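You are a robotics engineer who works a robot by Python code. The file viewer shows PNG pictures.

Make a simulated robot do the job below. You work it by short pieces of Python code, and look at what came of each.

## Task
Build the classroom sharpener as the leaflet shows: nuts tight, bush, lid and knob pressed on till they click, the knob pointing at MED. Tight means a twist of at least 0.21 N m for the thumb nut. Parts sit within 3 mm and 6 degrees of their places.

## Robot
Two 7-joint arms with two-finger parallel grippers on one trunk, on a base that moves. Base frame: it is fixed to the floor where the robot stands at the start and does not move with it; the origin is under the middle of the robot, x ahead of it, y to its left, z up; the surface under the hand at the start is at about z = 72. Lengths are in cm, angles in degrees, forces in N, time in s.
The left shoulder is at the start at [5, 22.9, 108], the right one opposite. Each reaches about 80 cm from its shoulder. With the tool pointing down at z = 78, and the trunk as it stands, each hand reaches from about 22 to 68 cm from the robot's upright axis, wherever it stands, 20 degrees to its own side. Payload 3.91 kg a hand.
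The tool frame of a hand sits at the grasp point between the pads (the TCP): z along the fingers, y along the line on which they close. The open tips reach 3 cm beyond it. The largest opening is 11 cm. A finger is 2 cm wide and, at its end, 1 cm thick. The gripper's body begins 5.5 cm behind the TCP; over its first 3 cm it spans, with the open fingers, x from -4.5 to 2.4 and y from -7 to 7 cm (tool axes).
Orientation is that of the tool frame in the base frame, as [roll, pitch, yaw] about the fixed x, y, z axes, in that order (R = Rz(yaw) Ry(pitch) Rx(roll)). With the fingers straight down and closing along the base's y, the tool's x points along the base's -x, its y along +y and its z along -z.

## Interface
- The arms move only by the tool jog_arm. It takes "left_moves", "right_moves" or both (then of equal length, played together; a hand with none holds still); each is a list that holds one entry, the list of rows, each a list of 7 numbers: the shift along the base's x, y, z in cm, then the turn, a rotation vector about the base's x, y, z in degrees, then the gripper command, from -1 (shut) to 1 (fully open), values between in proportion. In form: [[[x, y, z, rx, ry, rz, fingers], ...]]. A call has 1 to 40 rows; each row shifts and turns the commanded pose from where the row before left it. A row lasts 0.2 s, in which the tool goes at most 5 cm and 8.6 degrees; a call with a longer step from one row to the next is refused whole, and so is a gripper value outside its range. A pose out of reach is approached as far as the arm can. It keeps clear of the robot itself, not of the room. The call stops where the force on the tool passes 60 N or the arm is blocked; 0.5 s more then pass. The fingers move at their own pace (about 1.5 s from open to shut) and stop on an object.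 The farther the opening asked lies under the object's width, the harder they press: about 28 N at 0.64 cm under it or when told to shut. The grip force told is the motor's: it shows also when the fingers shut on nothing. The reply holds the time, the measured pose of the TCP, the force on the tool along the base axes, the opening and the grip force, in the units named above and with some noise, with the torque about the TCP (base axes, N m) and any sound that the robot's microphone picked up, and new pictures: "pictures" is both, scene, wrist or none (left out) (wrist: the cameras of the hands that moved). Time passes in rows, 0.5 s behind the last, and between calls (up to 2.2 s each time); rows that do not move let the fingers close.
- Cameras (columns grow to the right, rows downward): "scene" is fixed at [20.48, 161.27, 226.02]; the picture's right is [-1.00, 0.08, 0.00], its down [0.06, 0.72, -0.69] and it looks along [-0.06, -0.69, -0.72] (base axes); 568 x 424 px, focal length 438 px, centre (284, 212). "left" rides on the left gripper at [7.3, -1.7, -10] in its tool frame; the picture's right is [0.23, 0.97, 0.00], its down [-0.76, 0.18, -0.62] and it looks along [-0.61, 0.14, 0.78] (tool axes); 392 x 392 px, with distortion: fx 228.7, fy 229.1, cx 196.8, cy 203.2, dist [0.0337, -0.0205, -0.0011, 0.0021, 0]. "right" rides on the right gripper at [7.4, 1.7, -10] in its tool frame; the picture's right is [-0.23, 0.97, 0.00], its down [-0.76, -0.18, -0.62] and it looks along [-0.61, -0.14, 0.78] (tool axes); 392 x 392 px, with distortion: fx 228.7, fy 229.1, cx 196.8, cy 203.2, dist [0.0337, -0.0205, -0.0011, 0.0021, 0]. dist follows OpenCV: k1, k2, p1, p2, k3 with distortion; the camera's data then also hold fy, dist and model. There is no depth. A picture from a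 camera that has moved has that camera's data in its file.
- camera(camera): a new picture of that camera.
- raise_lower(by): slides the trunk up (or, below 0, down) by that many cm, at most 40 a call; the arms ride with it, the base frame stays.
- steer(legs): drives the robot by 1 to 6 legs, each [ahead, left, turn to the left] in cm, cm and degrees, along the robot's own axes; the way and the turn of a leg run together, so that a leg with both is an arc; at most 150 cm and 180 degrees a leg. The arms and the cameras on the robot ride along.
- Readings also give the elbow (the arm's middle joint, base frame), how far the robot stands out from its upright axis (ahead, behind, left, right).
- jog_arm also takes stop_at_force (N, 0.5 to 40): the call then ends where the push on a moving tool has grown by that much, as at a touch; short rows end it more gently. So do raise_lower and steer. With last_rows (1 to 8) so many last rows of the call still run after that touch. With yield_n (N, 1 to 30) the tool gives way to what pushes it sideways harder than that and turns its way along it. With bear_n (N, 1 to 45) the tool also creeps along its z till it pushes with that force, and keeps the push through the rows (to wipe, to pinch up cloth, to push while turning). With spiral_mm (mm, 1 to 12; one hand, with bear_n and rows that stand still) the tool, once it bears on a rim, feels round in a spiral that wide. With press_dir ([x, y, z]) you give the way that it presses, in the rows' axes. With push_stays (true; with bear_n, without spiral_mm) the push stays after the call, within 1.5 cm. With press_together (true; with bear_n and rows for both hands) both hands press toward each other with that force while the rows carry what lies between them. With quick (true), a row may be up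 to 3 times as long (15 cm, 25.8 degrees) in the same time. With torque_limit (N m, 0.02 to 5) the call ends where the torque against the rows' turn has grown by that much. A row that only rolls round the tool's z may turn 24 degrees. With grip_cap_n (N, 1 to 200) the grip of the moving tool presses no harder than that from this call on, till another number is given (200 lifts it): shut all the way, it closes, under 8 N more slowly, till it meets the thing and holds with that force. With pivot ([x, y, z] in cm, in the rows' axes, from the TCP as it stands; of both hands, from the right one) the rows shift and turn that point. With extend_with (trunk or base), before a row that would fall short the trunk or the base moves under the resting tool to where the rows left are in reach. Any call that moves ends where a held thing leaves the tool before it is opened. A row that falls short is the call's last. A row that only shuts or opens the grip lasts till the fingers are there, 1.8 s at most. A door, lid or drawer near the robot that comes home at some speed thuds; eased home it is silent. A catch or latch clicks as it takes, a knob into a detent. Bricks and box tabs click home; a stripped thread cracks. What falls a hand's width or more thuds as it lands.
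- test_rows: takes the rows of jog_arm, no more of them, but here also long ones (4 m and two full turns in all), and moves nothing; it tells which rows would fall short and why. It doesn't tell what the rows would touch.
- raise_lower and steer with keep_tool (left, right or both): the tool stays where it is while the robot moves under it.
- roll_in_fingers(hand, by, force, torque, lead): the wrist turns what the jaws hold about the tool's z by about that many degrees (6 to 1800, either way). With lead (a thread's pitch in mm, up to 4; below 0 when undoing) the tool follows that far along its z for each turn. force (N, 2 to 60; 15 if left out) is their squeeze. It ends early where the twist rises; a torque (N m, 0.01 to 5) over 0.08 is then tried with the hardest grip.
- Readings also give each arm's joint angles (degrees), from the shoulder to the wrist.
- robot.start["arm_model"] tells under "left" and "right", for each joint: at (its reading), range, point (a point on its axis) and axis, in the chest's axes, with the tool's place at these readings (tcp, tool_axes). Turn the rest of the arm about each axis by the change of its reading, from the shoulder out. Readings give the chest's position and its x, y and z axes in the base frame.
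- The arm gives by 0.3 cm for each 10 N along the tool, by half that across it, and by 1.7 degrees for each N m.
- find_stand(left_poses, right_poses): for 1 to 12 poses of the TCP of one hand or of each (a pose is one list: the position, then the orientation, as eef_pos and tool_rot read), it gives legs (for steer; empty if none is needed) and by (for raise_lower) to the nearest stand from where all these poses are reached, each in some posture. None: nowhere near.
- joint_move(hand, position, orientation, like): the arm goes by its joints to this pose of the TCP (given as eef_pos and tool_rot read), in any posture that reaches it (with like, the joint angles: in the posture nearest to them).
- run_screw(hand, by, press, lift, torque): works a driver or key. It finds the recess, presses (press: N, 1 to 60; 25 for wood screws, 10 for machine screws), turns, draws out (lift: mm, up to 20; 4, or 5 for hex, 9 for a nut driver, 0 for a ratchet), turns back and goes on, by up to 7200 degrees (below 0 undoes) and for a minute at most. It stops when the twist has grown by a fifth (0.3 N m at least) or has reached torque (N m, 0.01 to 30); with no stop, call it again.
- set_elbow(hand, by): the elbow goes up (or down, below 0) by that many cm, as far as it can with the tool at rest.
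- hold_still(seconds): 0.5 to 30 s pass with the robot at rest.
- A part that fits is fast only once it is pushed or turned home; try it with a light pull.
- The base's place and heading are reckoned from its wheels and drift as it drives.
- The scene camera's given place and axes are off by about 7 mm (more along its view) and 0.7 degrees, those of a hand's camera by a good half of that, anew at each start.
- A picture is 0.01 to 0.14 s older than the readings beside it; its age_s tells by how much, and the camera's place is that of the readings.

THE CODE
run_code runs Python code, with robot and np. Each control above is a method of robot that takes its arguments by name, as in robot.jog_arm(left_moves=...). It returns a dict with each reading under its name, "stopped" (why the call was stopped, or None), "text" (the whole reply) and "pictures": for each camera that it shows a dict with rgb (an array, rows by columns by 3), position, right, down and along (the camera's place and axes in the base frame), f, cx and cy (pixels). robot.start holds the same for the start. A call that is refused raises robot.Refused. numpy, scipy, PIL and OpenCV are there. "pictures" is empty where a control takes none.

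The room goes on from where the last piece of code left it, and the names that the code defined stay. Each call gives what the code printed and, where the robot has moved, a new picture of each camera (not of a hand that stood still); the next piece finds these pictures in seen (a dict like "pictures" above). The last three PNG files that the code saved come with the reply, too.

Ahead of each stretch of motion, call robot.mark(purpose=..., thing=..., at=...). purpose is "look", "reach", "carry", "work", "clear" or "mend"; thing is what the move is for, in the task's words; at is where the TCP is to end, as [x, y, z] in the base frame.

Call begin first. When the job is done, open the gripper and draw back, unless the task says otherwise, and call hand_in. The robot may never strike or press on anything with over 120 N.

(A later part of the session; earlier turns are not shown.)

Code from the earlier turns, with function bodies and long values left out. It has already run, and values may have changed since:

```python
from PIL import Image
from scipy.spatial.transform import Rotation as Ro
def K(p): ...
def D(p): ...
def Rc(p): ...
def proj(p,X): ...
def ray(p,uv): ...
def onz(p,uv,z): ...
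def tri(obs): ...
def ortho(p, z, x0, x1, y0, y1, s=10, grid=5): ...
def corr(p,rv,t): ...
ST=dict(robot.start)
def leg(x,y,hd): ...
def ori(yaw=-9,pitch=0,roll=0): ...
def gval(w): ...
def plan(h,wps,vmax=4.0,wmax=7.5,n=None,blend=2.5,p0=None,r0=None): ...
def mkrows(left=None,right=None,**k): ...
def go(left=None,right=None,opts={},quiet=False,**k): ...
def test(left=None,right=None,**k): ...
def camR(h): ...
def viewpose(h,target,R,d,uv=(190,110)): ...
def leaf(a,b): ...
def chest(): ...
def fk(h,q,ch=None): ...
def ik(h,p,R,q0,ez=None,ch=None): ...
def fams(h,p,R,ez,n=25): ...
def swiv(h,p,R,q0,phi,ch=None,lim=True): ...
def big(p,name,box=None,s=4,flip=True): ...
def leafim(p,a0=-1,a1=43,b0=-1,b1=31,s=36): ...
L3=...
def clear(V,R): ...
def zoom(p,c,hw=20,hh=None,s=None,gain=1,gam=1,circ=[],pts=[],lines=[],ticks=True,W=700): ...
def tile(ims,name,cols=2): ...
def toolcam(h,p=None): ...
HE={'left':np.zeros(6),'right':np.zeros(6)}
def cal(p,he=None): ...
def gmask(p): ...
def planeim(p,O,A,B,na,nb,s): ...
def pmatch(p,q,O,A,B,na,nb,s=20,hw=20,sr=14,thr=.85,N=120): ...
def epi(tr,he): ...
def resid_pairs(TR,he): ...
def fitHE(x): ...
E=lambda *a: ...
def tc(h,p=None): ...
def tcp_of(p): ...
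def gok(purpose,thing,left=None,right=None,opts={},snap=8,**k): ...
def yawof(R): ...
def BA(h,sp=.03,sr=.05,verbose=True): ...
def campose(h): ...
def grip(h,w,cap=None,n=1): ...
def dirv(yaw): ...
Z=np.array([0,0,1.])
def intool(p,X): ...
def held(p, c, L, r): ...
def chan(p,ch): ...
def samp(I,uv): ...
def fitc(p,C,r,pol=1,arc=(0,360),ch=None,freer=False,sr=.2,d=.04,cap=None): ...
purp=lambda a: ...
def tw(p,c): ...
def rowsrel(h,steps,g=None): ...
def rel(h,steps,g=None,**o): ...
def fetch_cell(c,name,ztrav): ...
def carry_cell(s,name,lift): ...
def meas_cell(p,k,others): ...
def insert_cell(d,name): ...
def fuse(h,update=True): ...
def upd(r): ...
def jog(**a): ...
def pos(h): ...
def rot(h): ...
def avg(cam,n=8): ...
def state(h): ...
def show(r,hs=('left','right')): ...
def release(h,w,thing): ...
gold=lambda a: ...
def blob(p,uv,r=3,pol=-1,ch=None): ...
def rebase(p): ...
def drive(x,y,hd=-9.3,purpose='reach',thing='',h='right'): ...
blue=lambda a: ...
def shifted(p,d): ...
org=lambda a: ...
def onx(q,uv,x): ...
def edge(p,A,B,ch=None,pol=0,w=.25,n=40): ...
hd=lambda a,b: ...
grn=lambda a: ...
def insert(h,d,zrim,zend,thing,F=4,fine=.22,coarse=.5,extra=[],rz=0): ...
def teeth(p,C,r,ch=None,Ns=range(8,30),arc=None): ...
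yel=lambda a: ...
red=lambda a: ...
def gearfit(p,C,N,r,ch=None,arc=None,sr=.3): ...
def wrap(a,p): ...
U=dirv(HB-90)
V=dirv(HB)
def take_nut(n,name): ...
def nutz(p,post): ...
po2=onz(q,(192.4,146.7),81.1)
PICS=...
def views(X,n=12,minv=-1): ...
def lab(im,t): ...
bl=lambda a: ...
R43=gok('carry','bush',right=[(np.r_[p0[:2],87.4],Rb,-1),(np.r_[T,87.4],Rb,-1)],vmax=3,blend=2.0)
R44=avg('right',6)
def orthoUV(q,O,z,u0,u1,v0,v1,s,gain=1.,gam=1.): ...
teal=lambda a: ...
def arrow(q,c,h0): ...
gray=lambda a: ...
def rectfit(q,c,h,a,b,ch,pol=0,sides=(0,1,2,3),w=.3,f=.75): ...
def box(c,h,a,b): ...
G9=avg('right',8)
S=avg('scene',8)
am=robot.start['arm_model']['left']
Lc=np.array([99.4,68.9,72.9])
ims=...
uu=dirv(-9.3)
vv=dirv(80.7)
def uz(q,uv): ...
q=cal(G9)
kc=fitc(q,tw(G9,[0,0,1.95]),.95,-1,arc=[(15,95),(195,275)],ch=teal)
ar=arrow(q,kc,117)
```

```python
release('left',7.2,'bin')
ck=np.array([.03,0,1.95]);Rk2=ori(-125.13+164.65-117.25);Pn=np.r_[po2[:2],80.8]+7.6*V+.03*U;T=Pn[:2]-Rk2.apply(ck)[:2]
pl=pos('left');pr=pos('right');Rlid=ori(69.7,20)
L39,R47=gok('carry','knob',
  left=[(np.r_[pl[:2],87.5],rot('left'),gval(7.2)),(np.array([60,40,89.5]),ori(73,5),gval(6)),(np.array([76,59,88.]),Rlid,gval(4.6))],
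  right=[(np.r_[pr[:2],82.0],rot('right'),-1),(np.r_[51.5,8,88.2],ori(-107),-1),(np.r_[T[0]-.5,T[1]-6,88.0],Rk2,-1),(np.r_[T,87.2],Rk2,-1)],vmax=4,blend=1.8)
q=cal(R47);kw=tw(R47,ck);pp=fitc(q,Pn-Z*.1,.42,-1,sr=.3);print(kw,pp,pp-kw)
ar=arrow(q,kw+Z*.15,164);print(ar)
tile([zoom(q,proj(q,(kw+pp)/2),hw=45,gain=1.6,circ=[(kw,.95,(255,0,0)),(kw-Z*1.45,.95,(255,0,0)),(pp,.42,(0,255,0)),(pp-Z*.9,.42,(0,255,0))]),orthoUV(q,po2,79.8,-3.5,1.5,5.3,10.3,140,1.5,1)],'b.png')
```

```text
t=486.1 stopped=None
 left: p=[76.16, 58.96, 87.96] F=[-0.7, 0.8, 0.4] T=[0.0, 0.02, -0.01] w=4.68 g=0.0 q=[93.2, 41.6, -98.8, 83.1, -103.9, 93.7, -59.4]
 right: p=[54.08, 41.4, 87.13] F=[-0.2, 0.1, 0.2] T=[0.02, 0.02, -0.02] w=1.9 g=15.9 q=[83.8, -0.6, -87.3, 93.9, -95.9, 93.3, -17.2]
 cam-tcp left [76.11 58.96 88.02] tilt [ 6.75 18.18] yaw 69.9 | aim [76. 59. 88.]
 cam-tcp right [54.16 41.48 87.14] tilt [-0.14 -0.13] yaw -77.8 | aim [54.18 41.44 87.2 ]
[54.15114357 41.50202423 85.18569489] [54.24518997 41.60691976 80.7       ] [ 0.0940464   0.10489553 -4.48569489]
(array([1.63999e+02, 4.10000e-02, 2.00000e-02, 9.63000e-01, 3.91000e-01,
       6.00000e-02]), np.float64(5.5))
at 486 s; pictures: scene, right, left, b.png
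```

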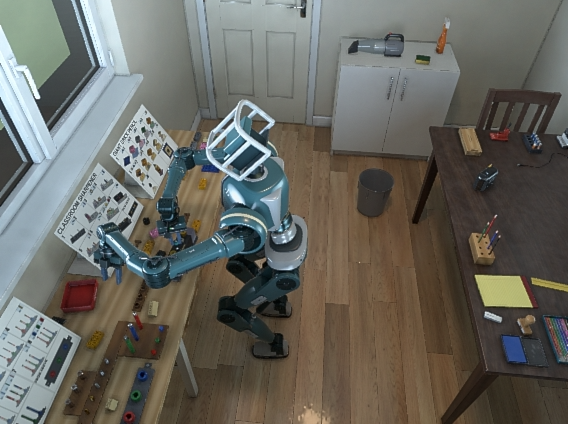

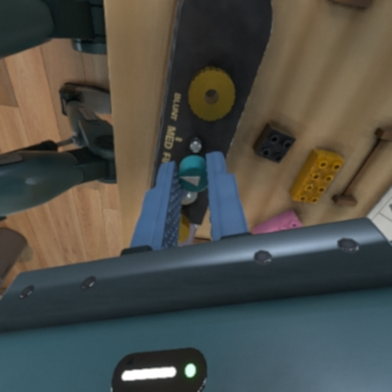

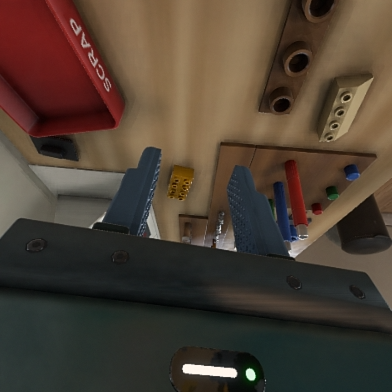

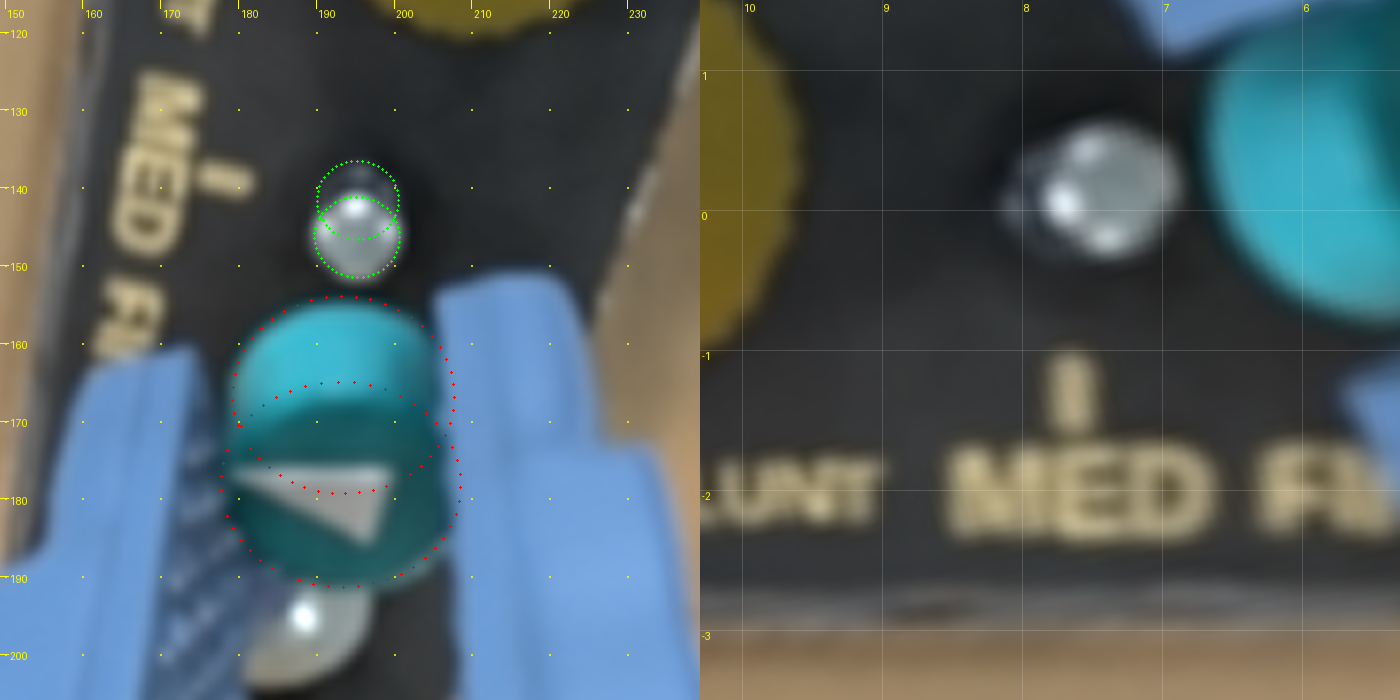

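```python
r=insert('right',np.array([.08,.055,0]),84.1,83.2,'knob',F=5,rz=.6)
R48=avg('right',6);q=cal(R48);kw=tw(R48,[0,0,1.8]);print(kw,arrow(q,kw,164))
tile([zoom(q,proj(q,kw-Z*.6),hw=50,gain=1.6,circ=[(kw,.85,(255,0,0))])],'b.png')
```

```text
t=489.6 stopped=stopped in row 15 (right hand): the force on the tool changed by as much as was asked; the commanded pose now lies on the row's line, as far along as the tool got
 right: p=[54.17, 41.57, 83.27] F=[0.9, 3.2, -2.3] T=[0.08, -0.02, 0.02] w=1.9 g=16.4 q=[80.5, -0.4, -90.9, 93.1, -99.6, 89.4, -18.3]
 heard: snap
 tcp right [54.19 41.59 83.31] tilt [0.09 0.26] yaw -77.28
[54.19573502 41.59636187 81.50797699] (array([1.63784e+02, 2.80000e-02, 4.20000e-02, 9.80000e-01, 3.83000e-01,
       5.90000e-02]), np.float64(4.5))
at 490 s; pictures: scene, right, b.png
```

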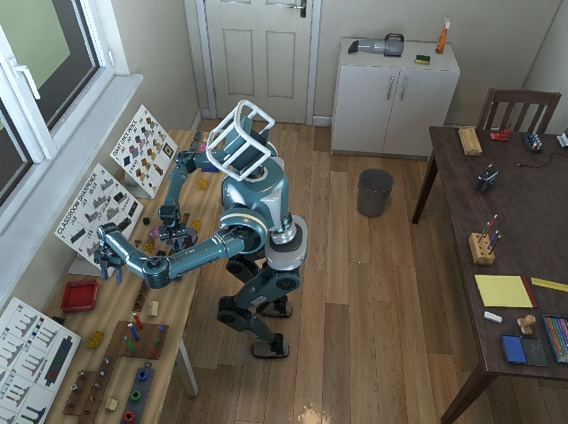

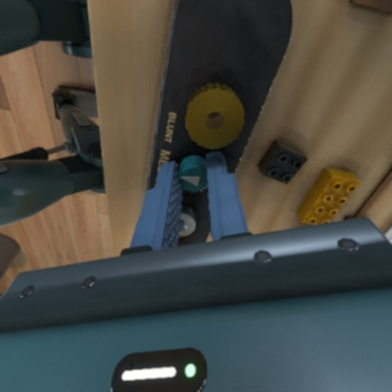

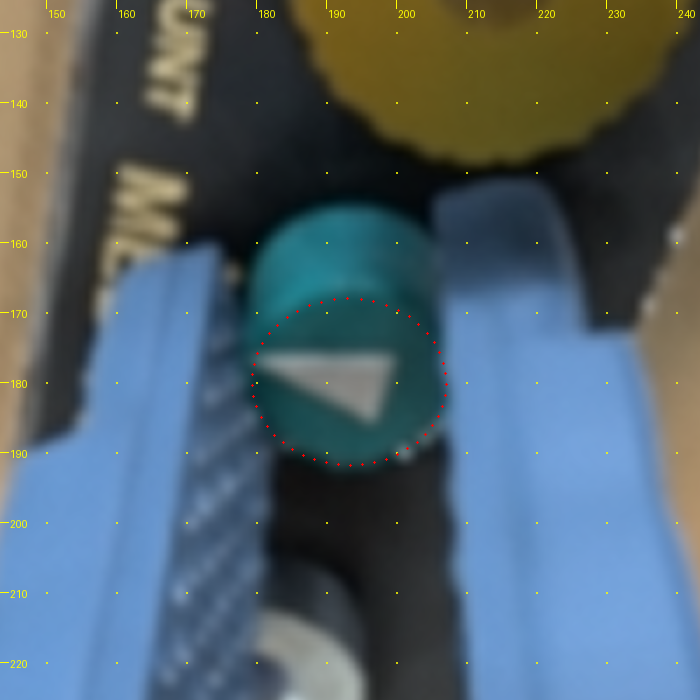

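```python
robot.mark(purpose='work',thing='knob',at=(pos('right')-Z*.05).tolist())
r=rel('right',[-Z*.15]*3+[Z*0]*2)
r=rel('right',[Z*.22]*2+[Z*0]*3)
```

```text
t=490.6 stopped=None
 right: p=[54.17, 41.57, 83.27] F=[0.2, 2.3, 9.2] T=[0.04, -0.04, 0.05] w=1.9 g=16.5 q=[80.4, -0.5, -90.9, 93.0, -99.7, 89.4, -18.4] meanF=[0.12, 2.12, 9.57]
 tcp right [54.18 41.59 83.3 ] tilt [0.15 0.32] yaw -77.25
t=491.7 stopped=None
 right: p=[54.17, 41.57, 83.27] F=[1.0, 3.5, -2.3] T=[0.11, -0.06, 0.06] w=1.9 g=16.7 q=[80.5, -0.4, -90.9, 93.1, -99.6, 89.4, -18.3] meanF=[1.03, 3.27, -1.53]
 tcp right [54.18 41.58 83.31] tilt [0.08 0.3 ] yaw -77.28
at 492 s; pictures: scene
```

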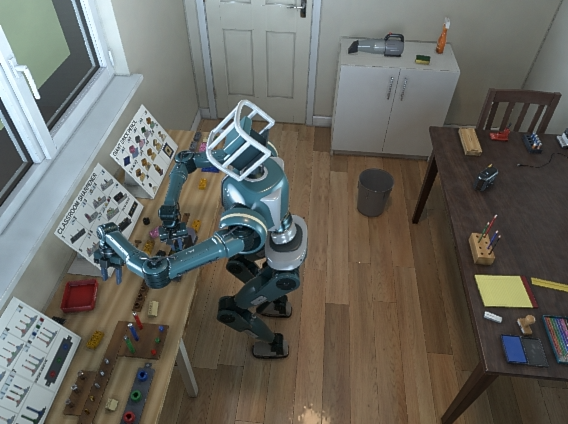

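```python
release('right',3.3,'knob');R49=avg('right',8);q=cal(R49);kw=tw(R49,[0,0,1.8]);print(arrow(q,kw,164))
pr=pos('right')
R50=gok('clear','knob',right=[(np.r_[pr[:2],89.0],rot('right'),gval(3.3)),(np.array([47,11,92.]),ori(-85),1)],vmax=4,blend=2)
def chst(u0,v0,hdg,z=107.25):
    p=u0*uu+v0*vv;return (np.r_[p[:2],z],np.array([dirv(hdg),dirv(hdg+90),Z]))
q0=np.array(ST['left_joint angles'])
for u0,v0,hdg in [(12,50,-49.3),(13,50,-44.3),(13,54,-44.3),(14,52,-39.3),(12,46,-49.3),(13,44,-49.3)]:
    ch=chst(u0,v0,hdg);print(u0,v0,hdg,ch[0].round(1))
    for P_,R_ in [(Lc-Rlid.apply([0,0,2.4]),Rlid),(Lc-Rlid.apply([0,0,6]),Rlid),(np.array([76,59,88.]),Rlid),(np.array([51,29.8,82.8]),ori(74.65,20))]:
        print('   ',ik('left',P_,R_,q0,ch=ch))
PICS['L39']=L39
tile([zoom(cal(L39),(70,160),hw=60,gain=2,gam=.8),zoom(q,proj(q,kw-Z*.6),hw=50,gain=1.6)],'b.png')
```

```text
(array([1.64263e+02, 2.40000e-02, 4.10000e-02, 9.87000e-01, 3.78000e-01,
       6.60000e-02]), np.float64(3.5))
t=495.5 stopped=None
 right: p=[47.05, 10.88, 92.12] F=[0.2, -0.2, -0.2] T=[0.01, 0.01, -0.01] w=10.76 g=0.1 q=[84.6, 61.5, -76.9, 131.9, -86.6, 97.9, -34.0]
 cam-tcp right [46.99 10.88 92.14] tilt [ 0.2  -0.05] yaw -84.89 | aim [47. 11. 92.]
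12 50 -49.3 [ 19.9  47.4 107.2]
    (array([  74.1,   71.6, -102. ,   43.1,  -94.5,   68.7,  -84.3]), 0.0, array([ 69.6,  68.9, 103.7]))
    (array([  81. ,   74.7, -103. ,   49.9,  -98.4,   74. ,  -81.3]), 0.0, array([ 69.3,  70.2, 105.2]))
    (array([  93.8,   98.5,  -96.2,  120.6, -104.5,  103.7,  -40.2]), 0.0, array([ 62.3,  80.7, 106.9]))
    (array([  88.1,   28.6, -100.6,  113.7,  -86.3,   97.6,   29.6]), 0.0, array([ 68.8,  45.8, 106. ]))
13 50 -44.3 [ 20.9  47.2 107.2]
    (array([  75.4,   65.5, -100.8,   43.2,  -97.4,   70.5,  -82.8]), 0.0, array([ 69.7,  69.9, 103.2]))
    (array([  81.4,   68.3, -101.8,   49.8, -100.1,   75.4,  -80. ]), 0.0, array([ 69.5,  71.1, 104.9]))
    (array([  94.6,   90.4,  -97.3,  119.7, -103.5,  103.6,  -37.9]), 0.0, array([ 63.4,  81.1, 107.1]))
    (array([ 87.6,  21.4, -99.8, 110.1, -86.4,  98.4,  28.2]), 0.0, array([ 68.3,  46.3, 105.7]))
13 54 -44.3 [ 21.6  51.2 107.2]
    (array([  76.7,   63.4, -101.2,   46.8,  -99. ,   72.5,  -77.2]), 0.0, array([ 70.7,  72.7, 103.3]))
    (array([  82.1,   65.6, -101.7,   52.6, -101.1,   77.4,  -74.9]), 0.0, array([ 70.6,  73.7, 104.8]))
    (array([  95. ,   83.2,  -98.1,  118.7, -101.3,  104.2,  -31.5]), 0.0, array([ 66.5,  82. , 107.5]))
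    (array([ 87. ,  15. , -98.7, 101. , -86.1,  99.4,  25.5]), 0.0, array([ 67.2,  47.2, 105.4]))
14 52 -39.3 [ 22.2  49.1 107.2]
    (array([  77. ,   57.7, -100.3,   43.9, -100.1,   72.8,  -79.4]), 0.0, array([ 70.2,  71.9, 102.8]))
    (array([  82. ,   60.1, -100.9,   50.1, -101.7,   77.5,  -76.8]), 0.0, array([ 70.1,  72.9, 104.5]))
    (array([  95.2,   78.8,  -98.5,  117.9, -101.4,  103.5,  -32.9]), 0.0, array([ 65.8,  81.8, 107.7]))
    (array([ 86.7,  11.4, -98.6, 101.9, -86.7,  99.8,  25.2]), 0.0, array([ 67. ,  47.4, 105.2]))
12 46 -49.3 [ 19.3  43.5 107.2]
    (array([  71.2,   72. , -100.5,   36.4,  -91.3,   66.8,  -91.6]), 0.0, array([ 68.8,  65.3, 103.2]))
    (array([  79.4,   76. , -102.7,   44.8,  -96.1,   71.8,  -87.7]), 0.0, array([ 68.3,  67. , 105.1]))
    (array([  93. ,  105. ,  -95.2,  120.1, -106.4,  102.2,  -47.3]), 0.0, array([ 59. ,  79.1, 106.8]))
    (array([  88.3,   35.2, -101.6,  121.9,  -87.5,   97.2,   31.3]), 0.0, array([ 69.5,  45.1, 106.1]))
13 44 -49.3 [ 19.9  41.3 107.2]
    (array([  71.3,   75.1, -102.1,   38.8,  -90.2,   65.4,  -92.4]), 0.0, array([ 68.9,  64.7, 103.7]))
    (array([  79.9,   79.1, -104. ,   46.9,  -95.8,   70.8,  -88.6]), 0.0, array([ 68.3,  66.4, 105.4]))
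    (array([  92.3,  109.4,  -94.5,  121.7, -107.1,  101.5,  -50. ]), 0.0, array([ 57.7,  78.3, 106.8]))
    (array([  88.2,   37.4, -102.2,  126.7,  -88. ,   96.9,   33.9]), 0.0, array([ 70.5,  44.2, 106. ]))
at 495 s; pictures: scene, right, b.png
```

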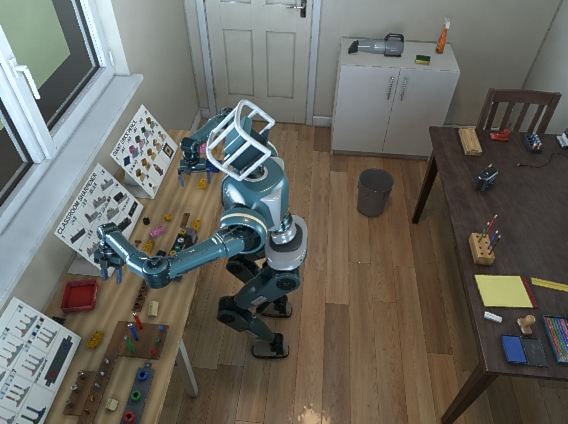

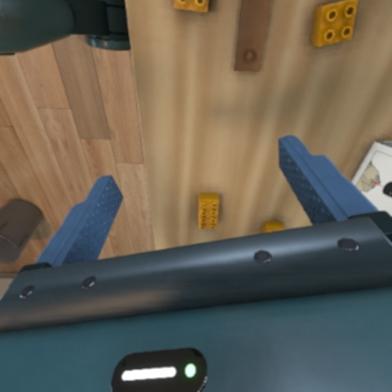

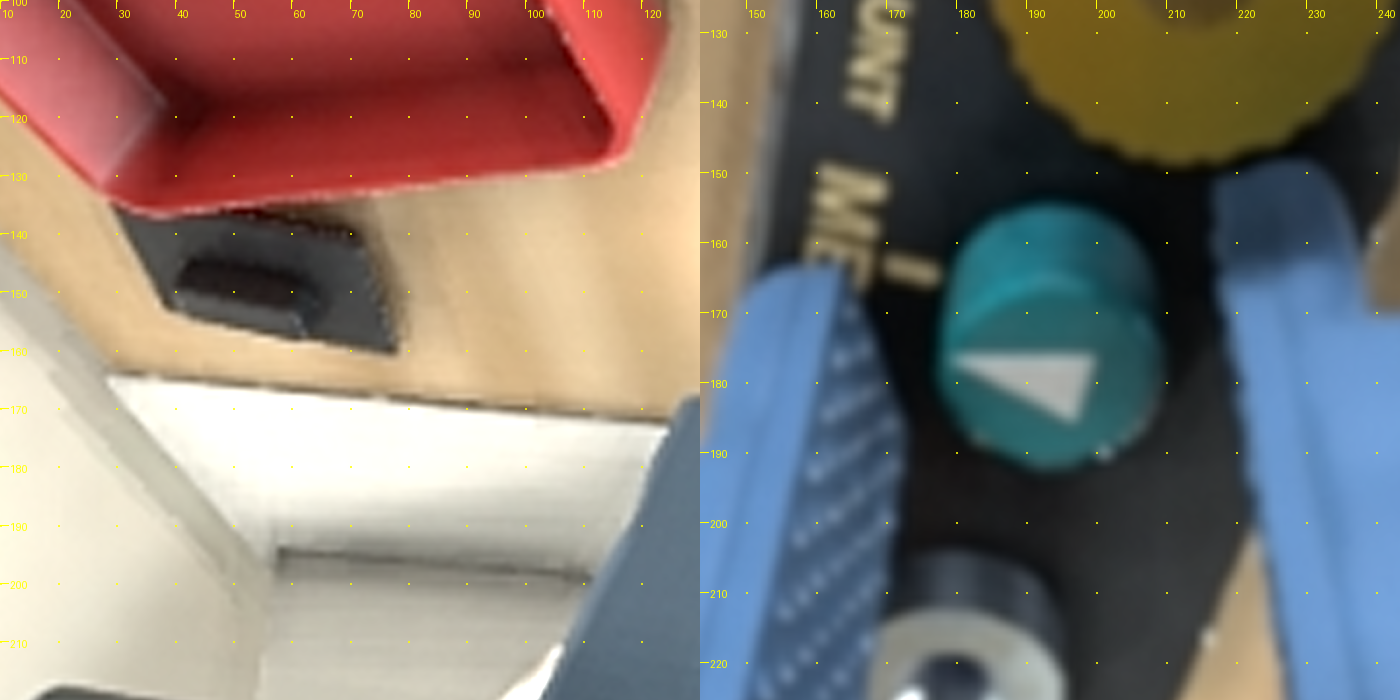

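```python
b=12.3*uu+50*vv;lg=leg(b[0],b[1],-47);print(lg)
robot.mark(purpose='reach',thing='lid',at=pos('left').tolist())
r=upd(robot.steer(legs=[lg],keep_tool='left'));fuse('left');fuse('right');print(r['text'])
L40=avg('left',8);PICS['L40']=L40
for k in ('L39','L40'):
    q=cal(PICS[k]);print(k,q['position'])
tile([ortho(cal(L39),72.5,94,106,62,76,50,1),ortho(cal(L40),72.5,94,106,62,76,50,1)],'b.png')
```

```text
[-2.475235743666086, 9.827302665966215, -37.6]
clock: 501.3
left_eef_pos: [76.41, 57.51, 88.04]
left_tool_rot: [-179.8, 19.6, -111.4]
left_contact_force: [0.2, 0.3, -0.9]
left_torque: [0.01, -0.03, -0.04]
left_gripper_width: 4.68
left_gripper_force: 0.1
left_joint angles: [92.0, 93.5, -96.0, 118.7, -104.5, 101.8, -39.0]
left_elbow: [63.49, 79.72, 108.09]
right_eef_pos: [25.89, 8.15, 92.18]
right_tool_rot: [179.9, 0.2, 56.2]
right_contact_force: [-0.6, 0.0, 0.0]
right_torque: [-0.02, 0.0, -0.03]
right_gripper_width: 10.76
right_gripper_force: 0.0
right_joint angles: [84.6, 61.4, -77.0, 131.8, -86.6, 98.0, -34.0]
right_elbow: [-2.28, -1.3, 106.93]
trunk travel left (down, up): [-30.0, 20.3]
robot x, y, heading: [20.18, 47.38, -48.0]
stands out: [40.4, 29.5, 59.9, 55.3]
chest position: [19.9, 47.6, 107.99]
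chest axes: [[0.6684, -0.7438, 0.0], [0.7438, 0.6684, 0.0], [0.0, 0.0, 1.0]]
L39 [73.99895496 48.49968804 94.94549255]
L40 [73.98331757 47.23703215 94.96403774]
at 501 s; pictures: scene, right, left, b.png
```

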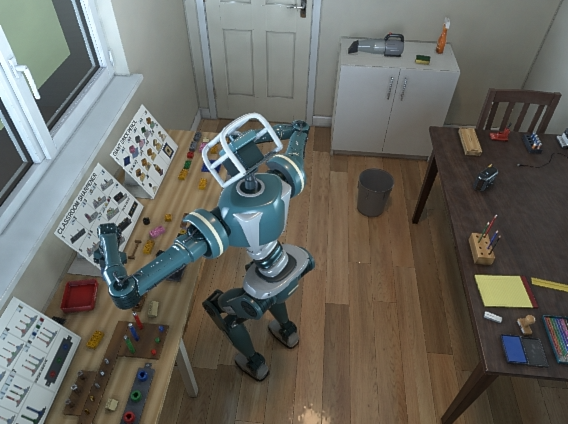

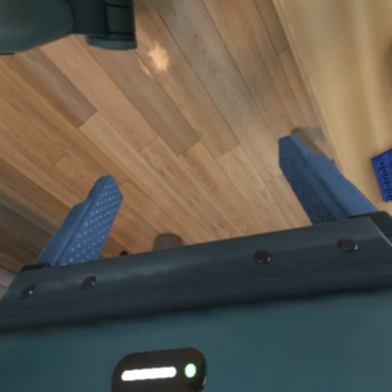

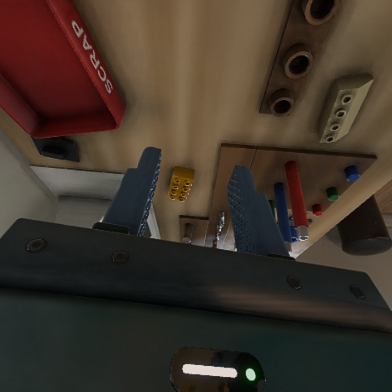

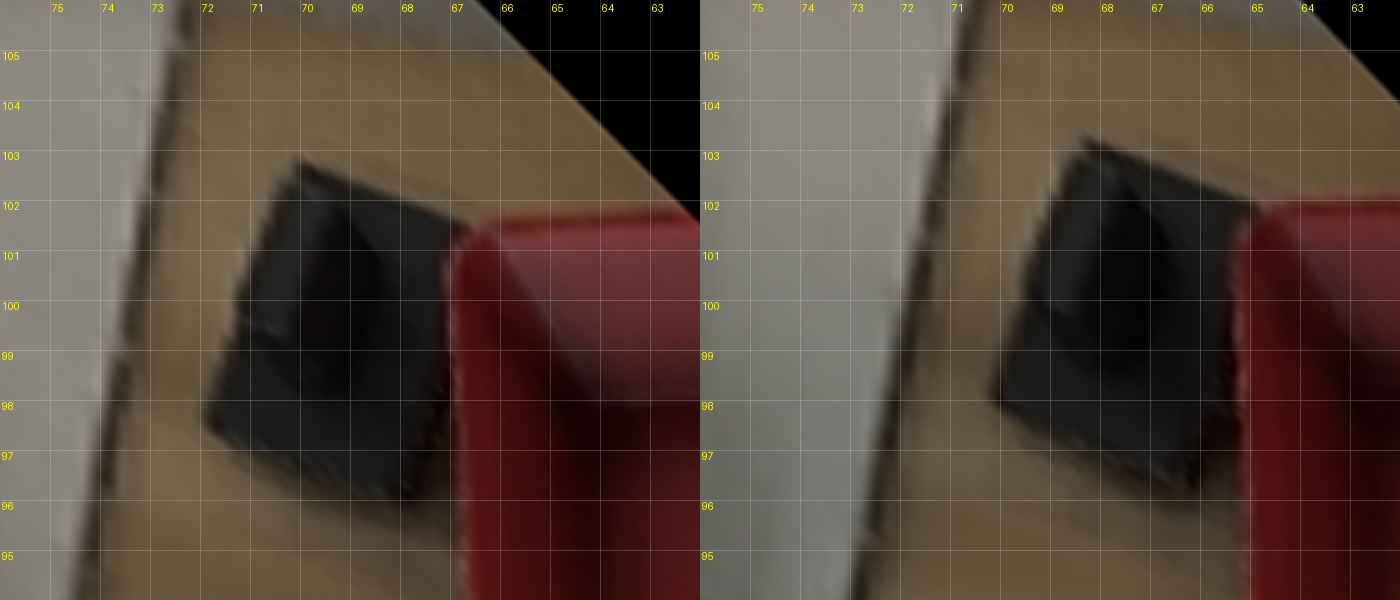

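```python
Lh=np.array([99.75,67.25,73.35]);Rlid=ori(68.7,20);ax=Rlid.apply([0,0,1]);g=gval(4.6)
L41=gok('reach','lid',left=[(np.array([90,63.0,83.5]),Rlid,g),(Lh-6.2*ax,Rlid,g)],vmax=3,blend=3,opts=dict())
q=cal(L41);PICS['L41']=L41
tile([zoom(q,proj(q,Lh),hw=55,gain=2.5,gam=.8),ortho(q,72.55,95,105,62,72,70,1)],'b.png')
```

```text
t=503.9 stopped=None
 left: p=[98.98, 65.36, 79.07] F=[0.8, -0.4, 0.1] T=[0.0, -0.01, -0.03] w=4.68 g=0.0 q=[80.2, 70.3, -101.1, 47.6, -99.1, 75.0, -81.6]
 cam-tcp left [98.9  65.44 79.11] tilt [ 6.91 18.33] yaw 68.63 | aim [98.98 65.27 79.18]
at 504 s; pictures: scene, left, b.png
```

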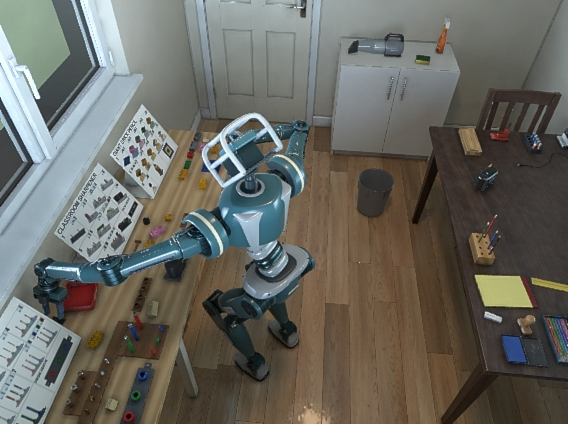

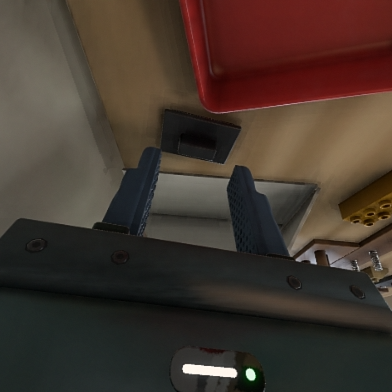

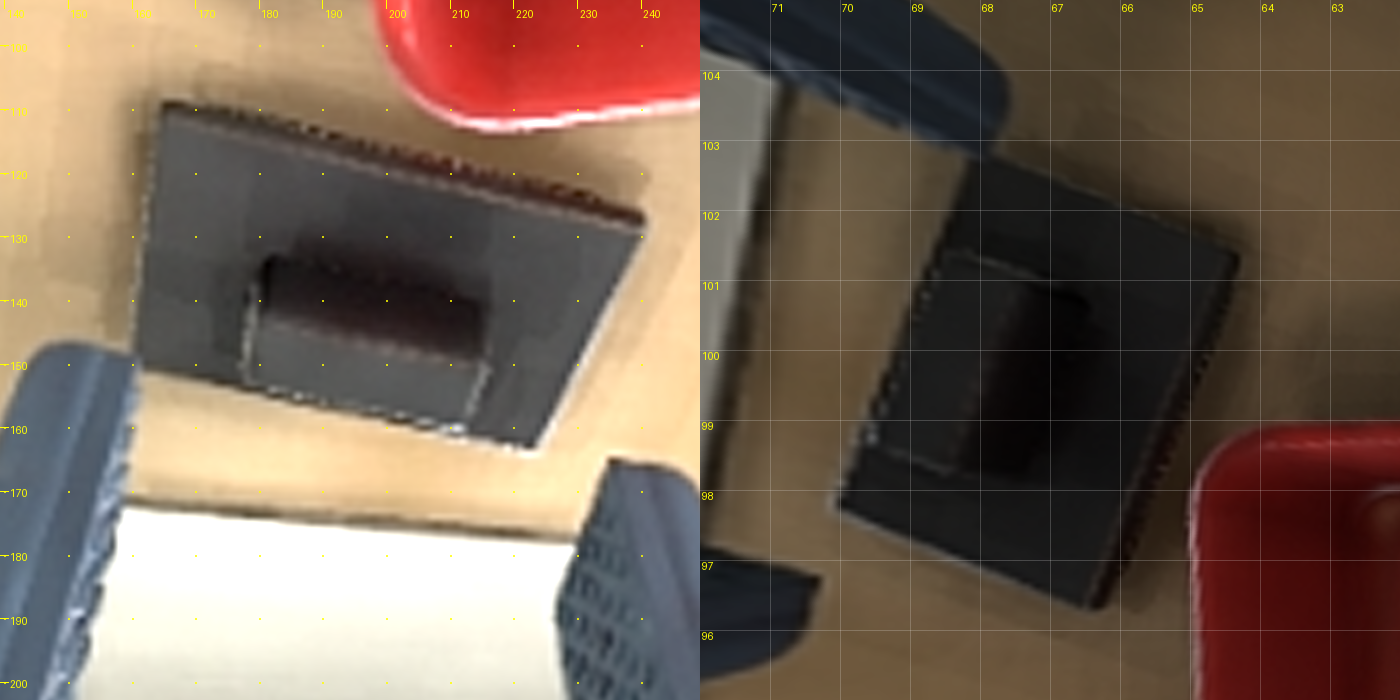

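```python
rr_=lambda a:a[...,0]
for z in (72.3,72.45,72.6):
    c=onz(q,proj(q,np.array([99.6,67.4,72.55])),z)
    o=rectfit(q,c,-21.3,2.75,1.85,rr_,sides=(0,1,2),w=.25,f=.7);print(z,c.round(2),o)
    print('  near top',(onz(q,np.array([[164.8,111.2],[240.8,129.3]]),z)-c)@dirv(68.7),'near bottom',(onz(q,np.array([[164.8,108.6],[240.8,126.3]]),z-.2)-c)@dirv(68.7))
hs=np.array([(179.2,142.5),(216.3,150.8),(212.5,161),(177,153.5)])
for z in (73.5,73.65,73.8):
    X=onz(q,hs,z);print('h',z,X.mean(0).round(2),[round(np.linalg.norm(X[i]-X[(i+1)%4]),2) for i in range(4)],hd(X[1],X[0]))
print(onz(q,np.array([(180.5,132.7),(216.5,140.5)]),72.45))
# two-view heights
q0=cal(L40);tile([zoom(q0,(57,148),hw=28,gain=2.5,gam=.8)],'b.png')
```

```text
72.3 [99.66 67.63 72.3 ] {0: (2.846, -0.83, np.float64(0.011)), 1: (1.905, -0.27, np.float64(0.019)), 2: (2.77, -0.36, np.float64(0.007))}
  near top [-2.09151646 -2.06074841] near bottom [-2.14434608 -2.15802917]
72.45 [99.62 67.49 72.45] {0: (2.815, -0.84, np.float64(0.012)), 1: (1.884, -0.47, np.float64(0.012)), 2: (2.739, -0.34, np.float64(0.006))}
  near top [-2.06858671 -2.03815597] near bottom [-2.11913967 -2.13267491]
72.6 [99.59 67.35 72.6 ] {0: (2.784, -0.82, np.float64(0.012)), 1: (1.862, -0.56, np.float64(0.018)), 2: (2.709, -0.34, np.float64(0.007))}
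  near top [-2.04565696 -2.01556353] near bottom [-2.09393326 -2.10732065]
h 73.5 [99.62 67.57 73.5 ] [np.float64(2.84), np.float64(1.16), np.float64(2.87), np.float64(1.18)] -21.863534472005913
h 73.65 [99.59 67.42 73.65] [np.float64(2.81), np.float64(1.15), np.float64(2.83), np.float64(1.17)] -21.86353447200598
h 73.8 [99.55 67.27 73.8 ] [np.float64(2.77), np.float64(1.13), np.float64(2.8), np.float64(1.15)] -21.863534472005774
[[100.76178435  66.50178429  72.45      ]
 [ 98.11568357  67.51147941  72.45      ]]
at 504 s; pictures: b.png
```

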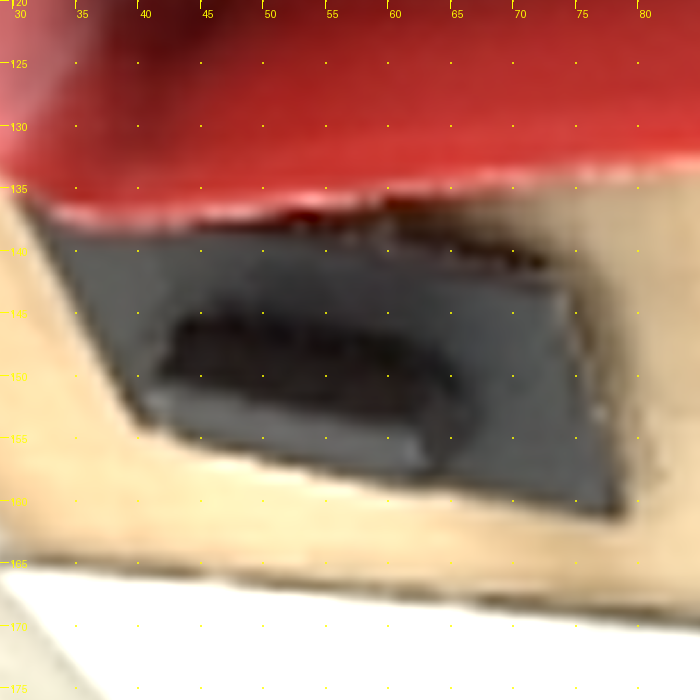

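```python
Lh=np.array([99.6,67.36,73.3]);Rlid=ori(68.2,20);ax=Rlid.apply([0,0,1])
L42=gok('reach','lid',left=[(Lh-2.63*ax,Rlid,g)],vmax=1.3)
q=cal(L42);PICS['L42']=L42;Lp=np.array([99.61,67.34,72.5])
print(rectfit(q,Lp,-21.8,2.75,1.95,rr_,sides=(1,),w=.25,f=.4))
tile([zoom(q,proj(q,Lh),hw=60,gain=2.5,gam=.8,lines=[box(Lp,-21.8,2.75,1.95),box(Lp+Z*1.2,-21.8,1.4,.6)],W=1000)],'b.png')
```

```text
t=505.1 stopped=None
 left: p=[99.42, 66.36, 76.07] F=[-2.3, -0.8, 7.2] T=[0.03, 0.1, 0.04] w=4.68 g=0.5 q=[74.8, 67.8, -100.9, 41.9, -96.1, 69.7, -84.2]
 cam-tcp left [99.33 66.42 76.09] tilt [ 7.48 18.23] yaw 68.36 | aim [99.27 66.52 75.77]
{1: (2.184, 0.41, np.float64(0.009))}
at 505 s; pictures: scene, left, b.png
```

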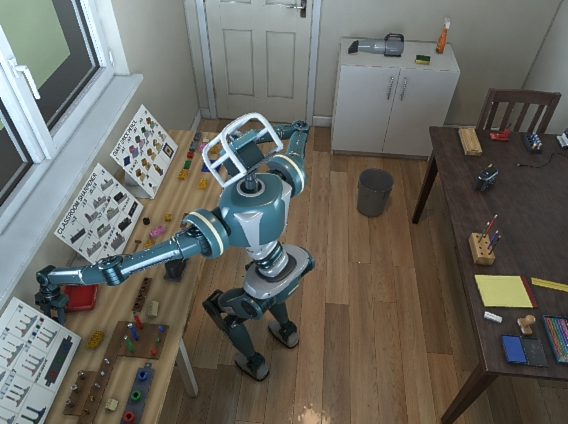

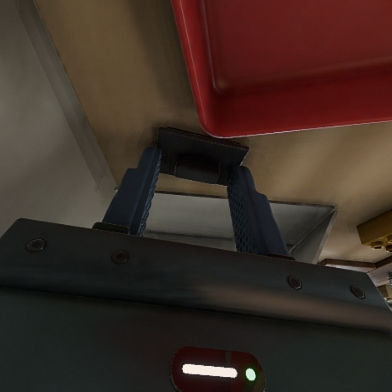

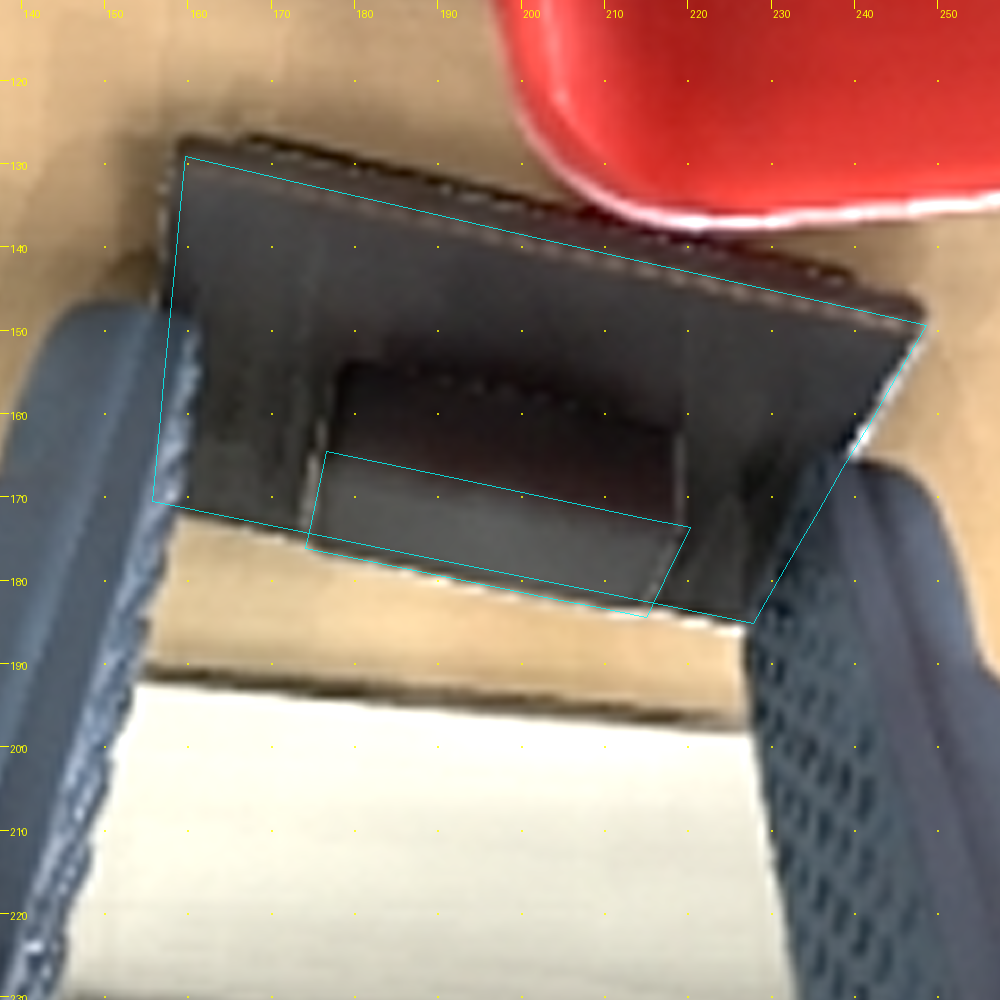

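```python
q1,q2=cal(L41),cal(L42)
for a,b in [((164.8,111.2),(158.3,130.3)),((240.8,129.3),(248.5,149.8)),((179.2,142.5),(175.6,166.2)),((216.3,150.8),(219.3,175)),((212.5,161),(215,184)),((177,153.5),(173.5,175))]:
    print(tri([(q1,np.array(a)),(q2,np.array(b))]))
for z in (72.6,72.75,72.9):
    for q,cs in ((q1,[(164.8,111.2),(240.8,129.3),(223.3,163.3)]),(q2,[(158.3,130.3),(248.5,149.8),(227.5,186.3)])):
        X=onz(q,np.array(cs),z);print(z,((X[0]+X[2])/2).round(2),np.linalg.norm(X[0]-X[1]).round(2),np.linalg.norm(X[2]-X[1]).round(2),round(hd(X[1],X[0]),1))
print(tw(L42,[1,0,3]),tw(L42,[0,0,3]))
X=onz(q2,np.array([(167,126),(239.5,142.5)]),71.9);print(X,np.linalg.norm(X[0]-X[1]),X.mean(0))
```

```text
(array([101.14116496,  63.88804745,  73.36927404]), [array([-0.4, -0.3]), array([0.5, 0.3])])
(array([96.30786403, 66.61164488, 72.45858274]), [array([-0.4,  0.1]), array([ 0.5, -0.2])])
(array([100.48489583,  65.68945857,  74.35265962]), [array([-0.5, -0.2]), array([0.6, 0.2])])
(array([98.07326888, 66.9924791 , 74.05326962]), [array([-0.6,  0. ]), array([ 0.7, -0. ])])
(array([98.53263423, 68.66779926, 73.47518027]), [array([-0.5,  0. ]), array([ 0.5, -0. ])])
(array([101.29021984,  67.78814217,  73.28004056]), [array([-0.7, -0.2]), array([0.8, 0.2])])
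72.6 [99.56 67.22 72.6 ] 5.5 3.79 -21.6
72.6 [99.66 67.34 72.6 ] 5.53 3.97 -21.0
72.75 [99.53 67.08 72.75] 5.44 3.75 -21.6
72.75 [99.62 67.17 72.75] 5.45 3.92 -21.0
72.9 [99.5  66.95 72.9 ] 5.38 3.71 -21.6
72.9 [99.58 67.01 72.9 ] 5.37 3.86 -21.0
[99.37587393 66.50038951 72.93189862] [99.72208516 67.37321286 73.27587126]
[[101.17800201  64.8047717   71.9       ]
 [ 96.87904846  66.50358066  71.9       ]] 4.622440206088329 [99.02852523 65.65417618 71.9       ]
at 505 s; pictures: none, as the robot has not moved
```

```python
robot.mark(purpose='reach',thing='lid',at=(pos('left')+Z*.1).tolist())
r=rel('left',[np.array([0,-.12,.42])])
grip('left',0,cap=26)
G10=avg('left',8);q=cal(G10)
Lp=np.array([99.62,67.17,72.75])
tile([zoom(q,proj(q,Lh),hw=60,gain=2.5,gam=.8,lines=[box(Lp,-21.5,2.72,1.92)],W=1000)],'b.png')
```

```text
t=505.5 stopped=None
 left: p=[99.42, 66.36, 76.1] F=[-0.6, -0.1, 0.1] T=[0.02, 0.0, 0.02] w=4.67 g=0.0 q=[75.1, 68.1, -100.9, 42.7, -96.4, 69.9, -83.9]
 tcp left [99.34 66.34 76.12] tilt [ 7.5 18.2] yaw 68.19
t=506.3 stopped=None
 left: p=[99.44, 66.4, 76.31] F=[-0.1, -0.2, 0.8] T=[-0.01, 0.02, -0.02] w=2.69 g=27.7 q=[75.1, 68.2, -100.9, 42.9, -96.6, 70.0, -83.7] meanF=[-0.13, 0.03, -0.17]
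at 506 s; pictures: scene, left, b.png
```

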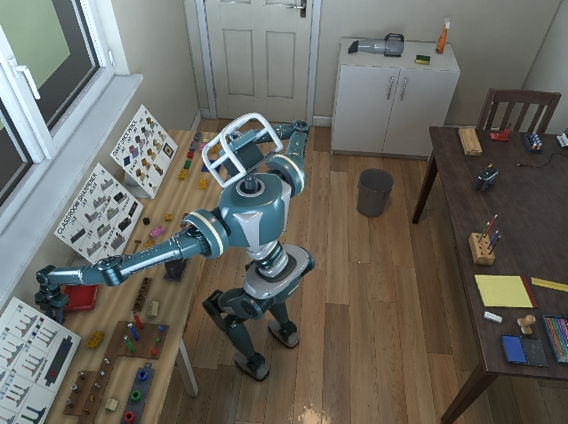

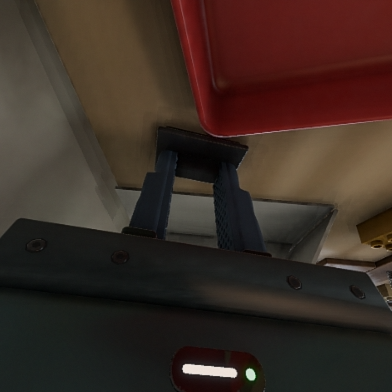

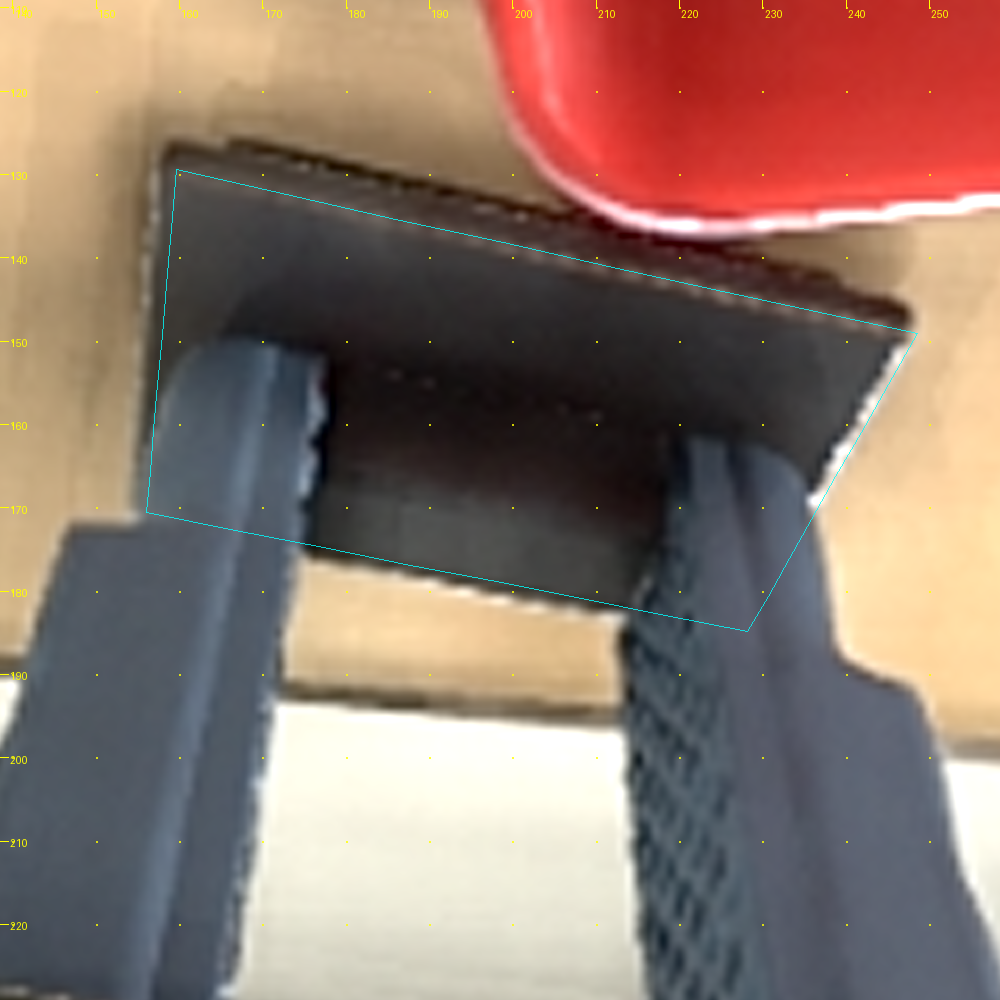

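```python
o=rectfit(q,Lp,-21.5,2.72,1.92,rr_,sides=(0,2),w=.25,f=.3);print(o)
Lp=np.array([99.71,67.15,72.75]);cl=intool(G10,Lp);Rl_in=G10['tR'].inv()*Ro.from_euler('z',-21.5,degrees=True);print(cl)
dR=L40['tR']*L39['tR'].inv();da=np.degrees(dR.as_rotvec());print(da)
Rz_=Ro.from_euler('z',da[2],degrees=True)
old2new=lambda X:np.r_[(L40['tp']+Rz_.apply(np.array(X)-L39['tp']))[:2],X[2]]
print(old2new(np.array([99.3,68.95,72.5])))
Bc=old2new(np.array([51.05,30.55,79.5]));HB2=74.65+da[2];V2=dirv(HB2);U2=dirv(HB2-90);print(Bc,HB2)
Rt=Ro.from_euler('z',HB2-90,degrees=True)*Rl_in.inv()
Tp=lambda c:c-Rt.apply(cl)
p0=pos('left')
L43=gok('carry','lid',left=[(p0+np.array([0,0,5.0]),rot('left'),-1),(np.array([87,61,87.]),rot('left'),-1),(np.array([71,48,88.5]),Rt,-1),(Tp(Bc-1.3*V2+Z*6)+U2*2,Rt,-1),(Tp(Bc-1.0*V2+Z*3.0),Rt,-1)],vmax=3.5,blend=2)
q=cal(L43);PICS['L43']=L43;lw=tw(L43,cl)
tile([zoom(q,(200,125),hw=90,gain=2,gam=.8,lines=[box(lw,HB2-90,2.72,1.92),box(Bc,HB2-90,2.75,1.87)],W=1200)],'b.png')
```

```text
{0: (2.84, -0.45, np.float64(0.009)), 2: (2.7, 13.19, np.float64(0.029))}
[ 0.39854009 -0.00780684  3.58048906]
[-0.19442284 -0.10723579 -1.3134776 ]
[99.75920145 67.07831792 72.5       ]
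[50.64165535 29.79441837 79.5       ] 73.33652240489496
t=511.4 stopped=None
 left: p=[50.1, 27.91, 85.9] F=[0.0, 1.1, -0.1] T=[0.0, -0.01, -0.01] w=2.69 g=27.8 q=[93.3, 22.5, -101.4, 109.6, -81.5, 97.5, 27.5]
 cam-tcp left [50.01 27.95 85.88] tilt [ 6.15 18.73] yaw 72.97 | aim [50.09 28.02 86.  ]
at 511 s; pictures: scene, left, b.png
```

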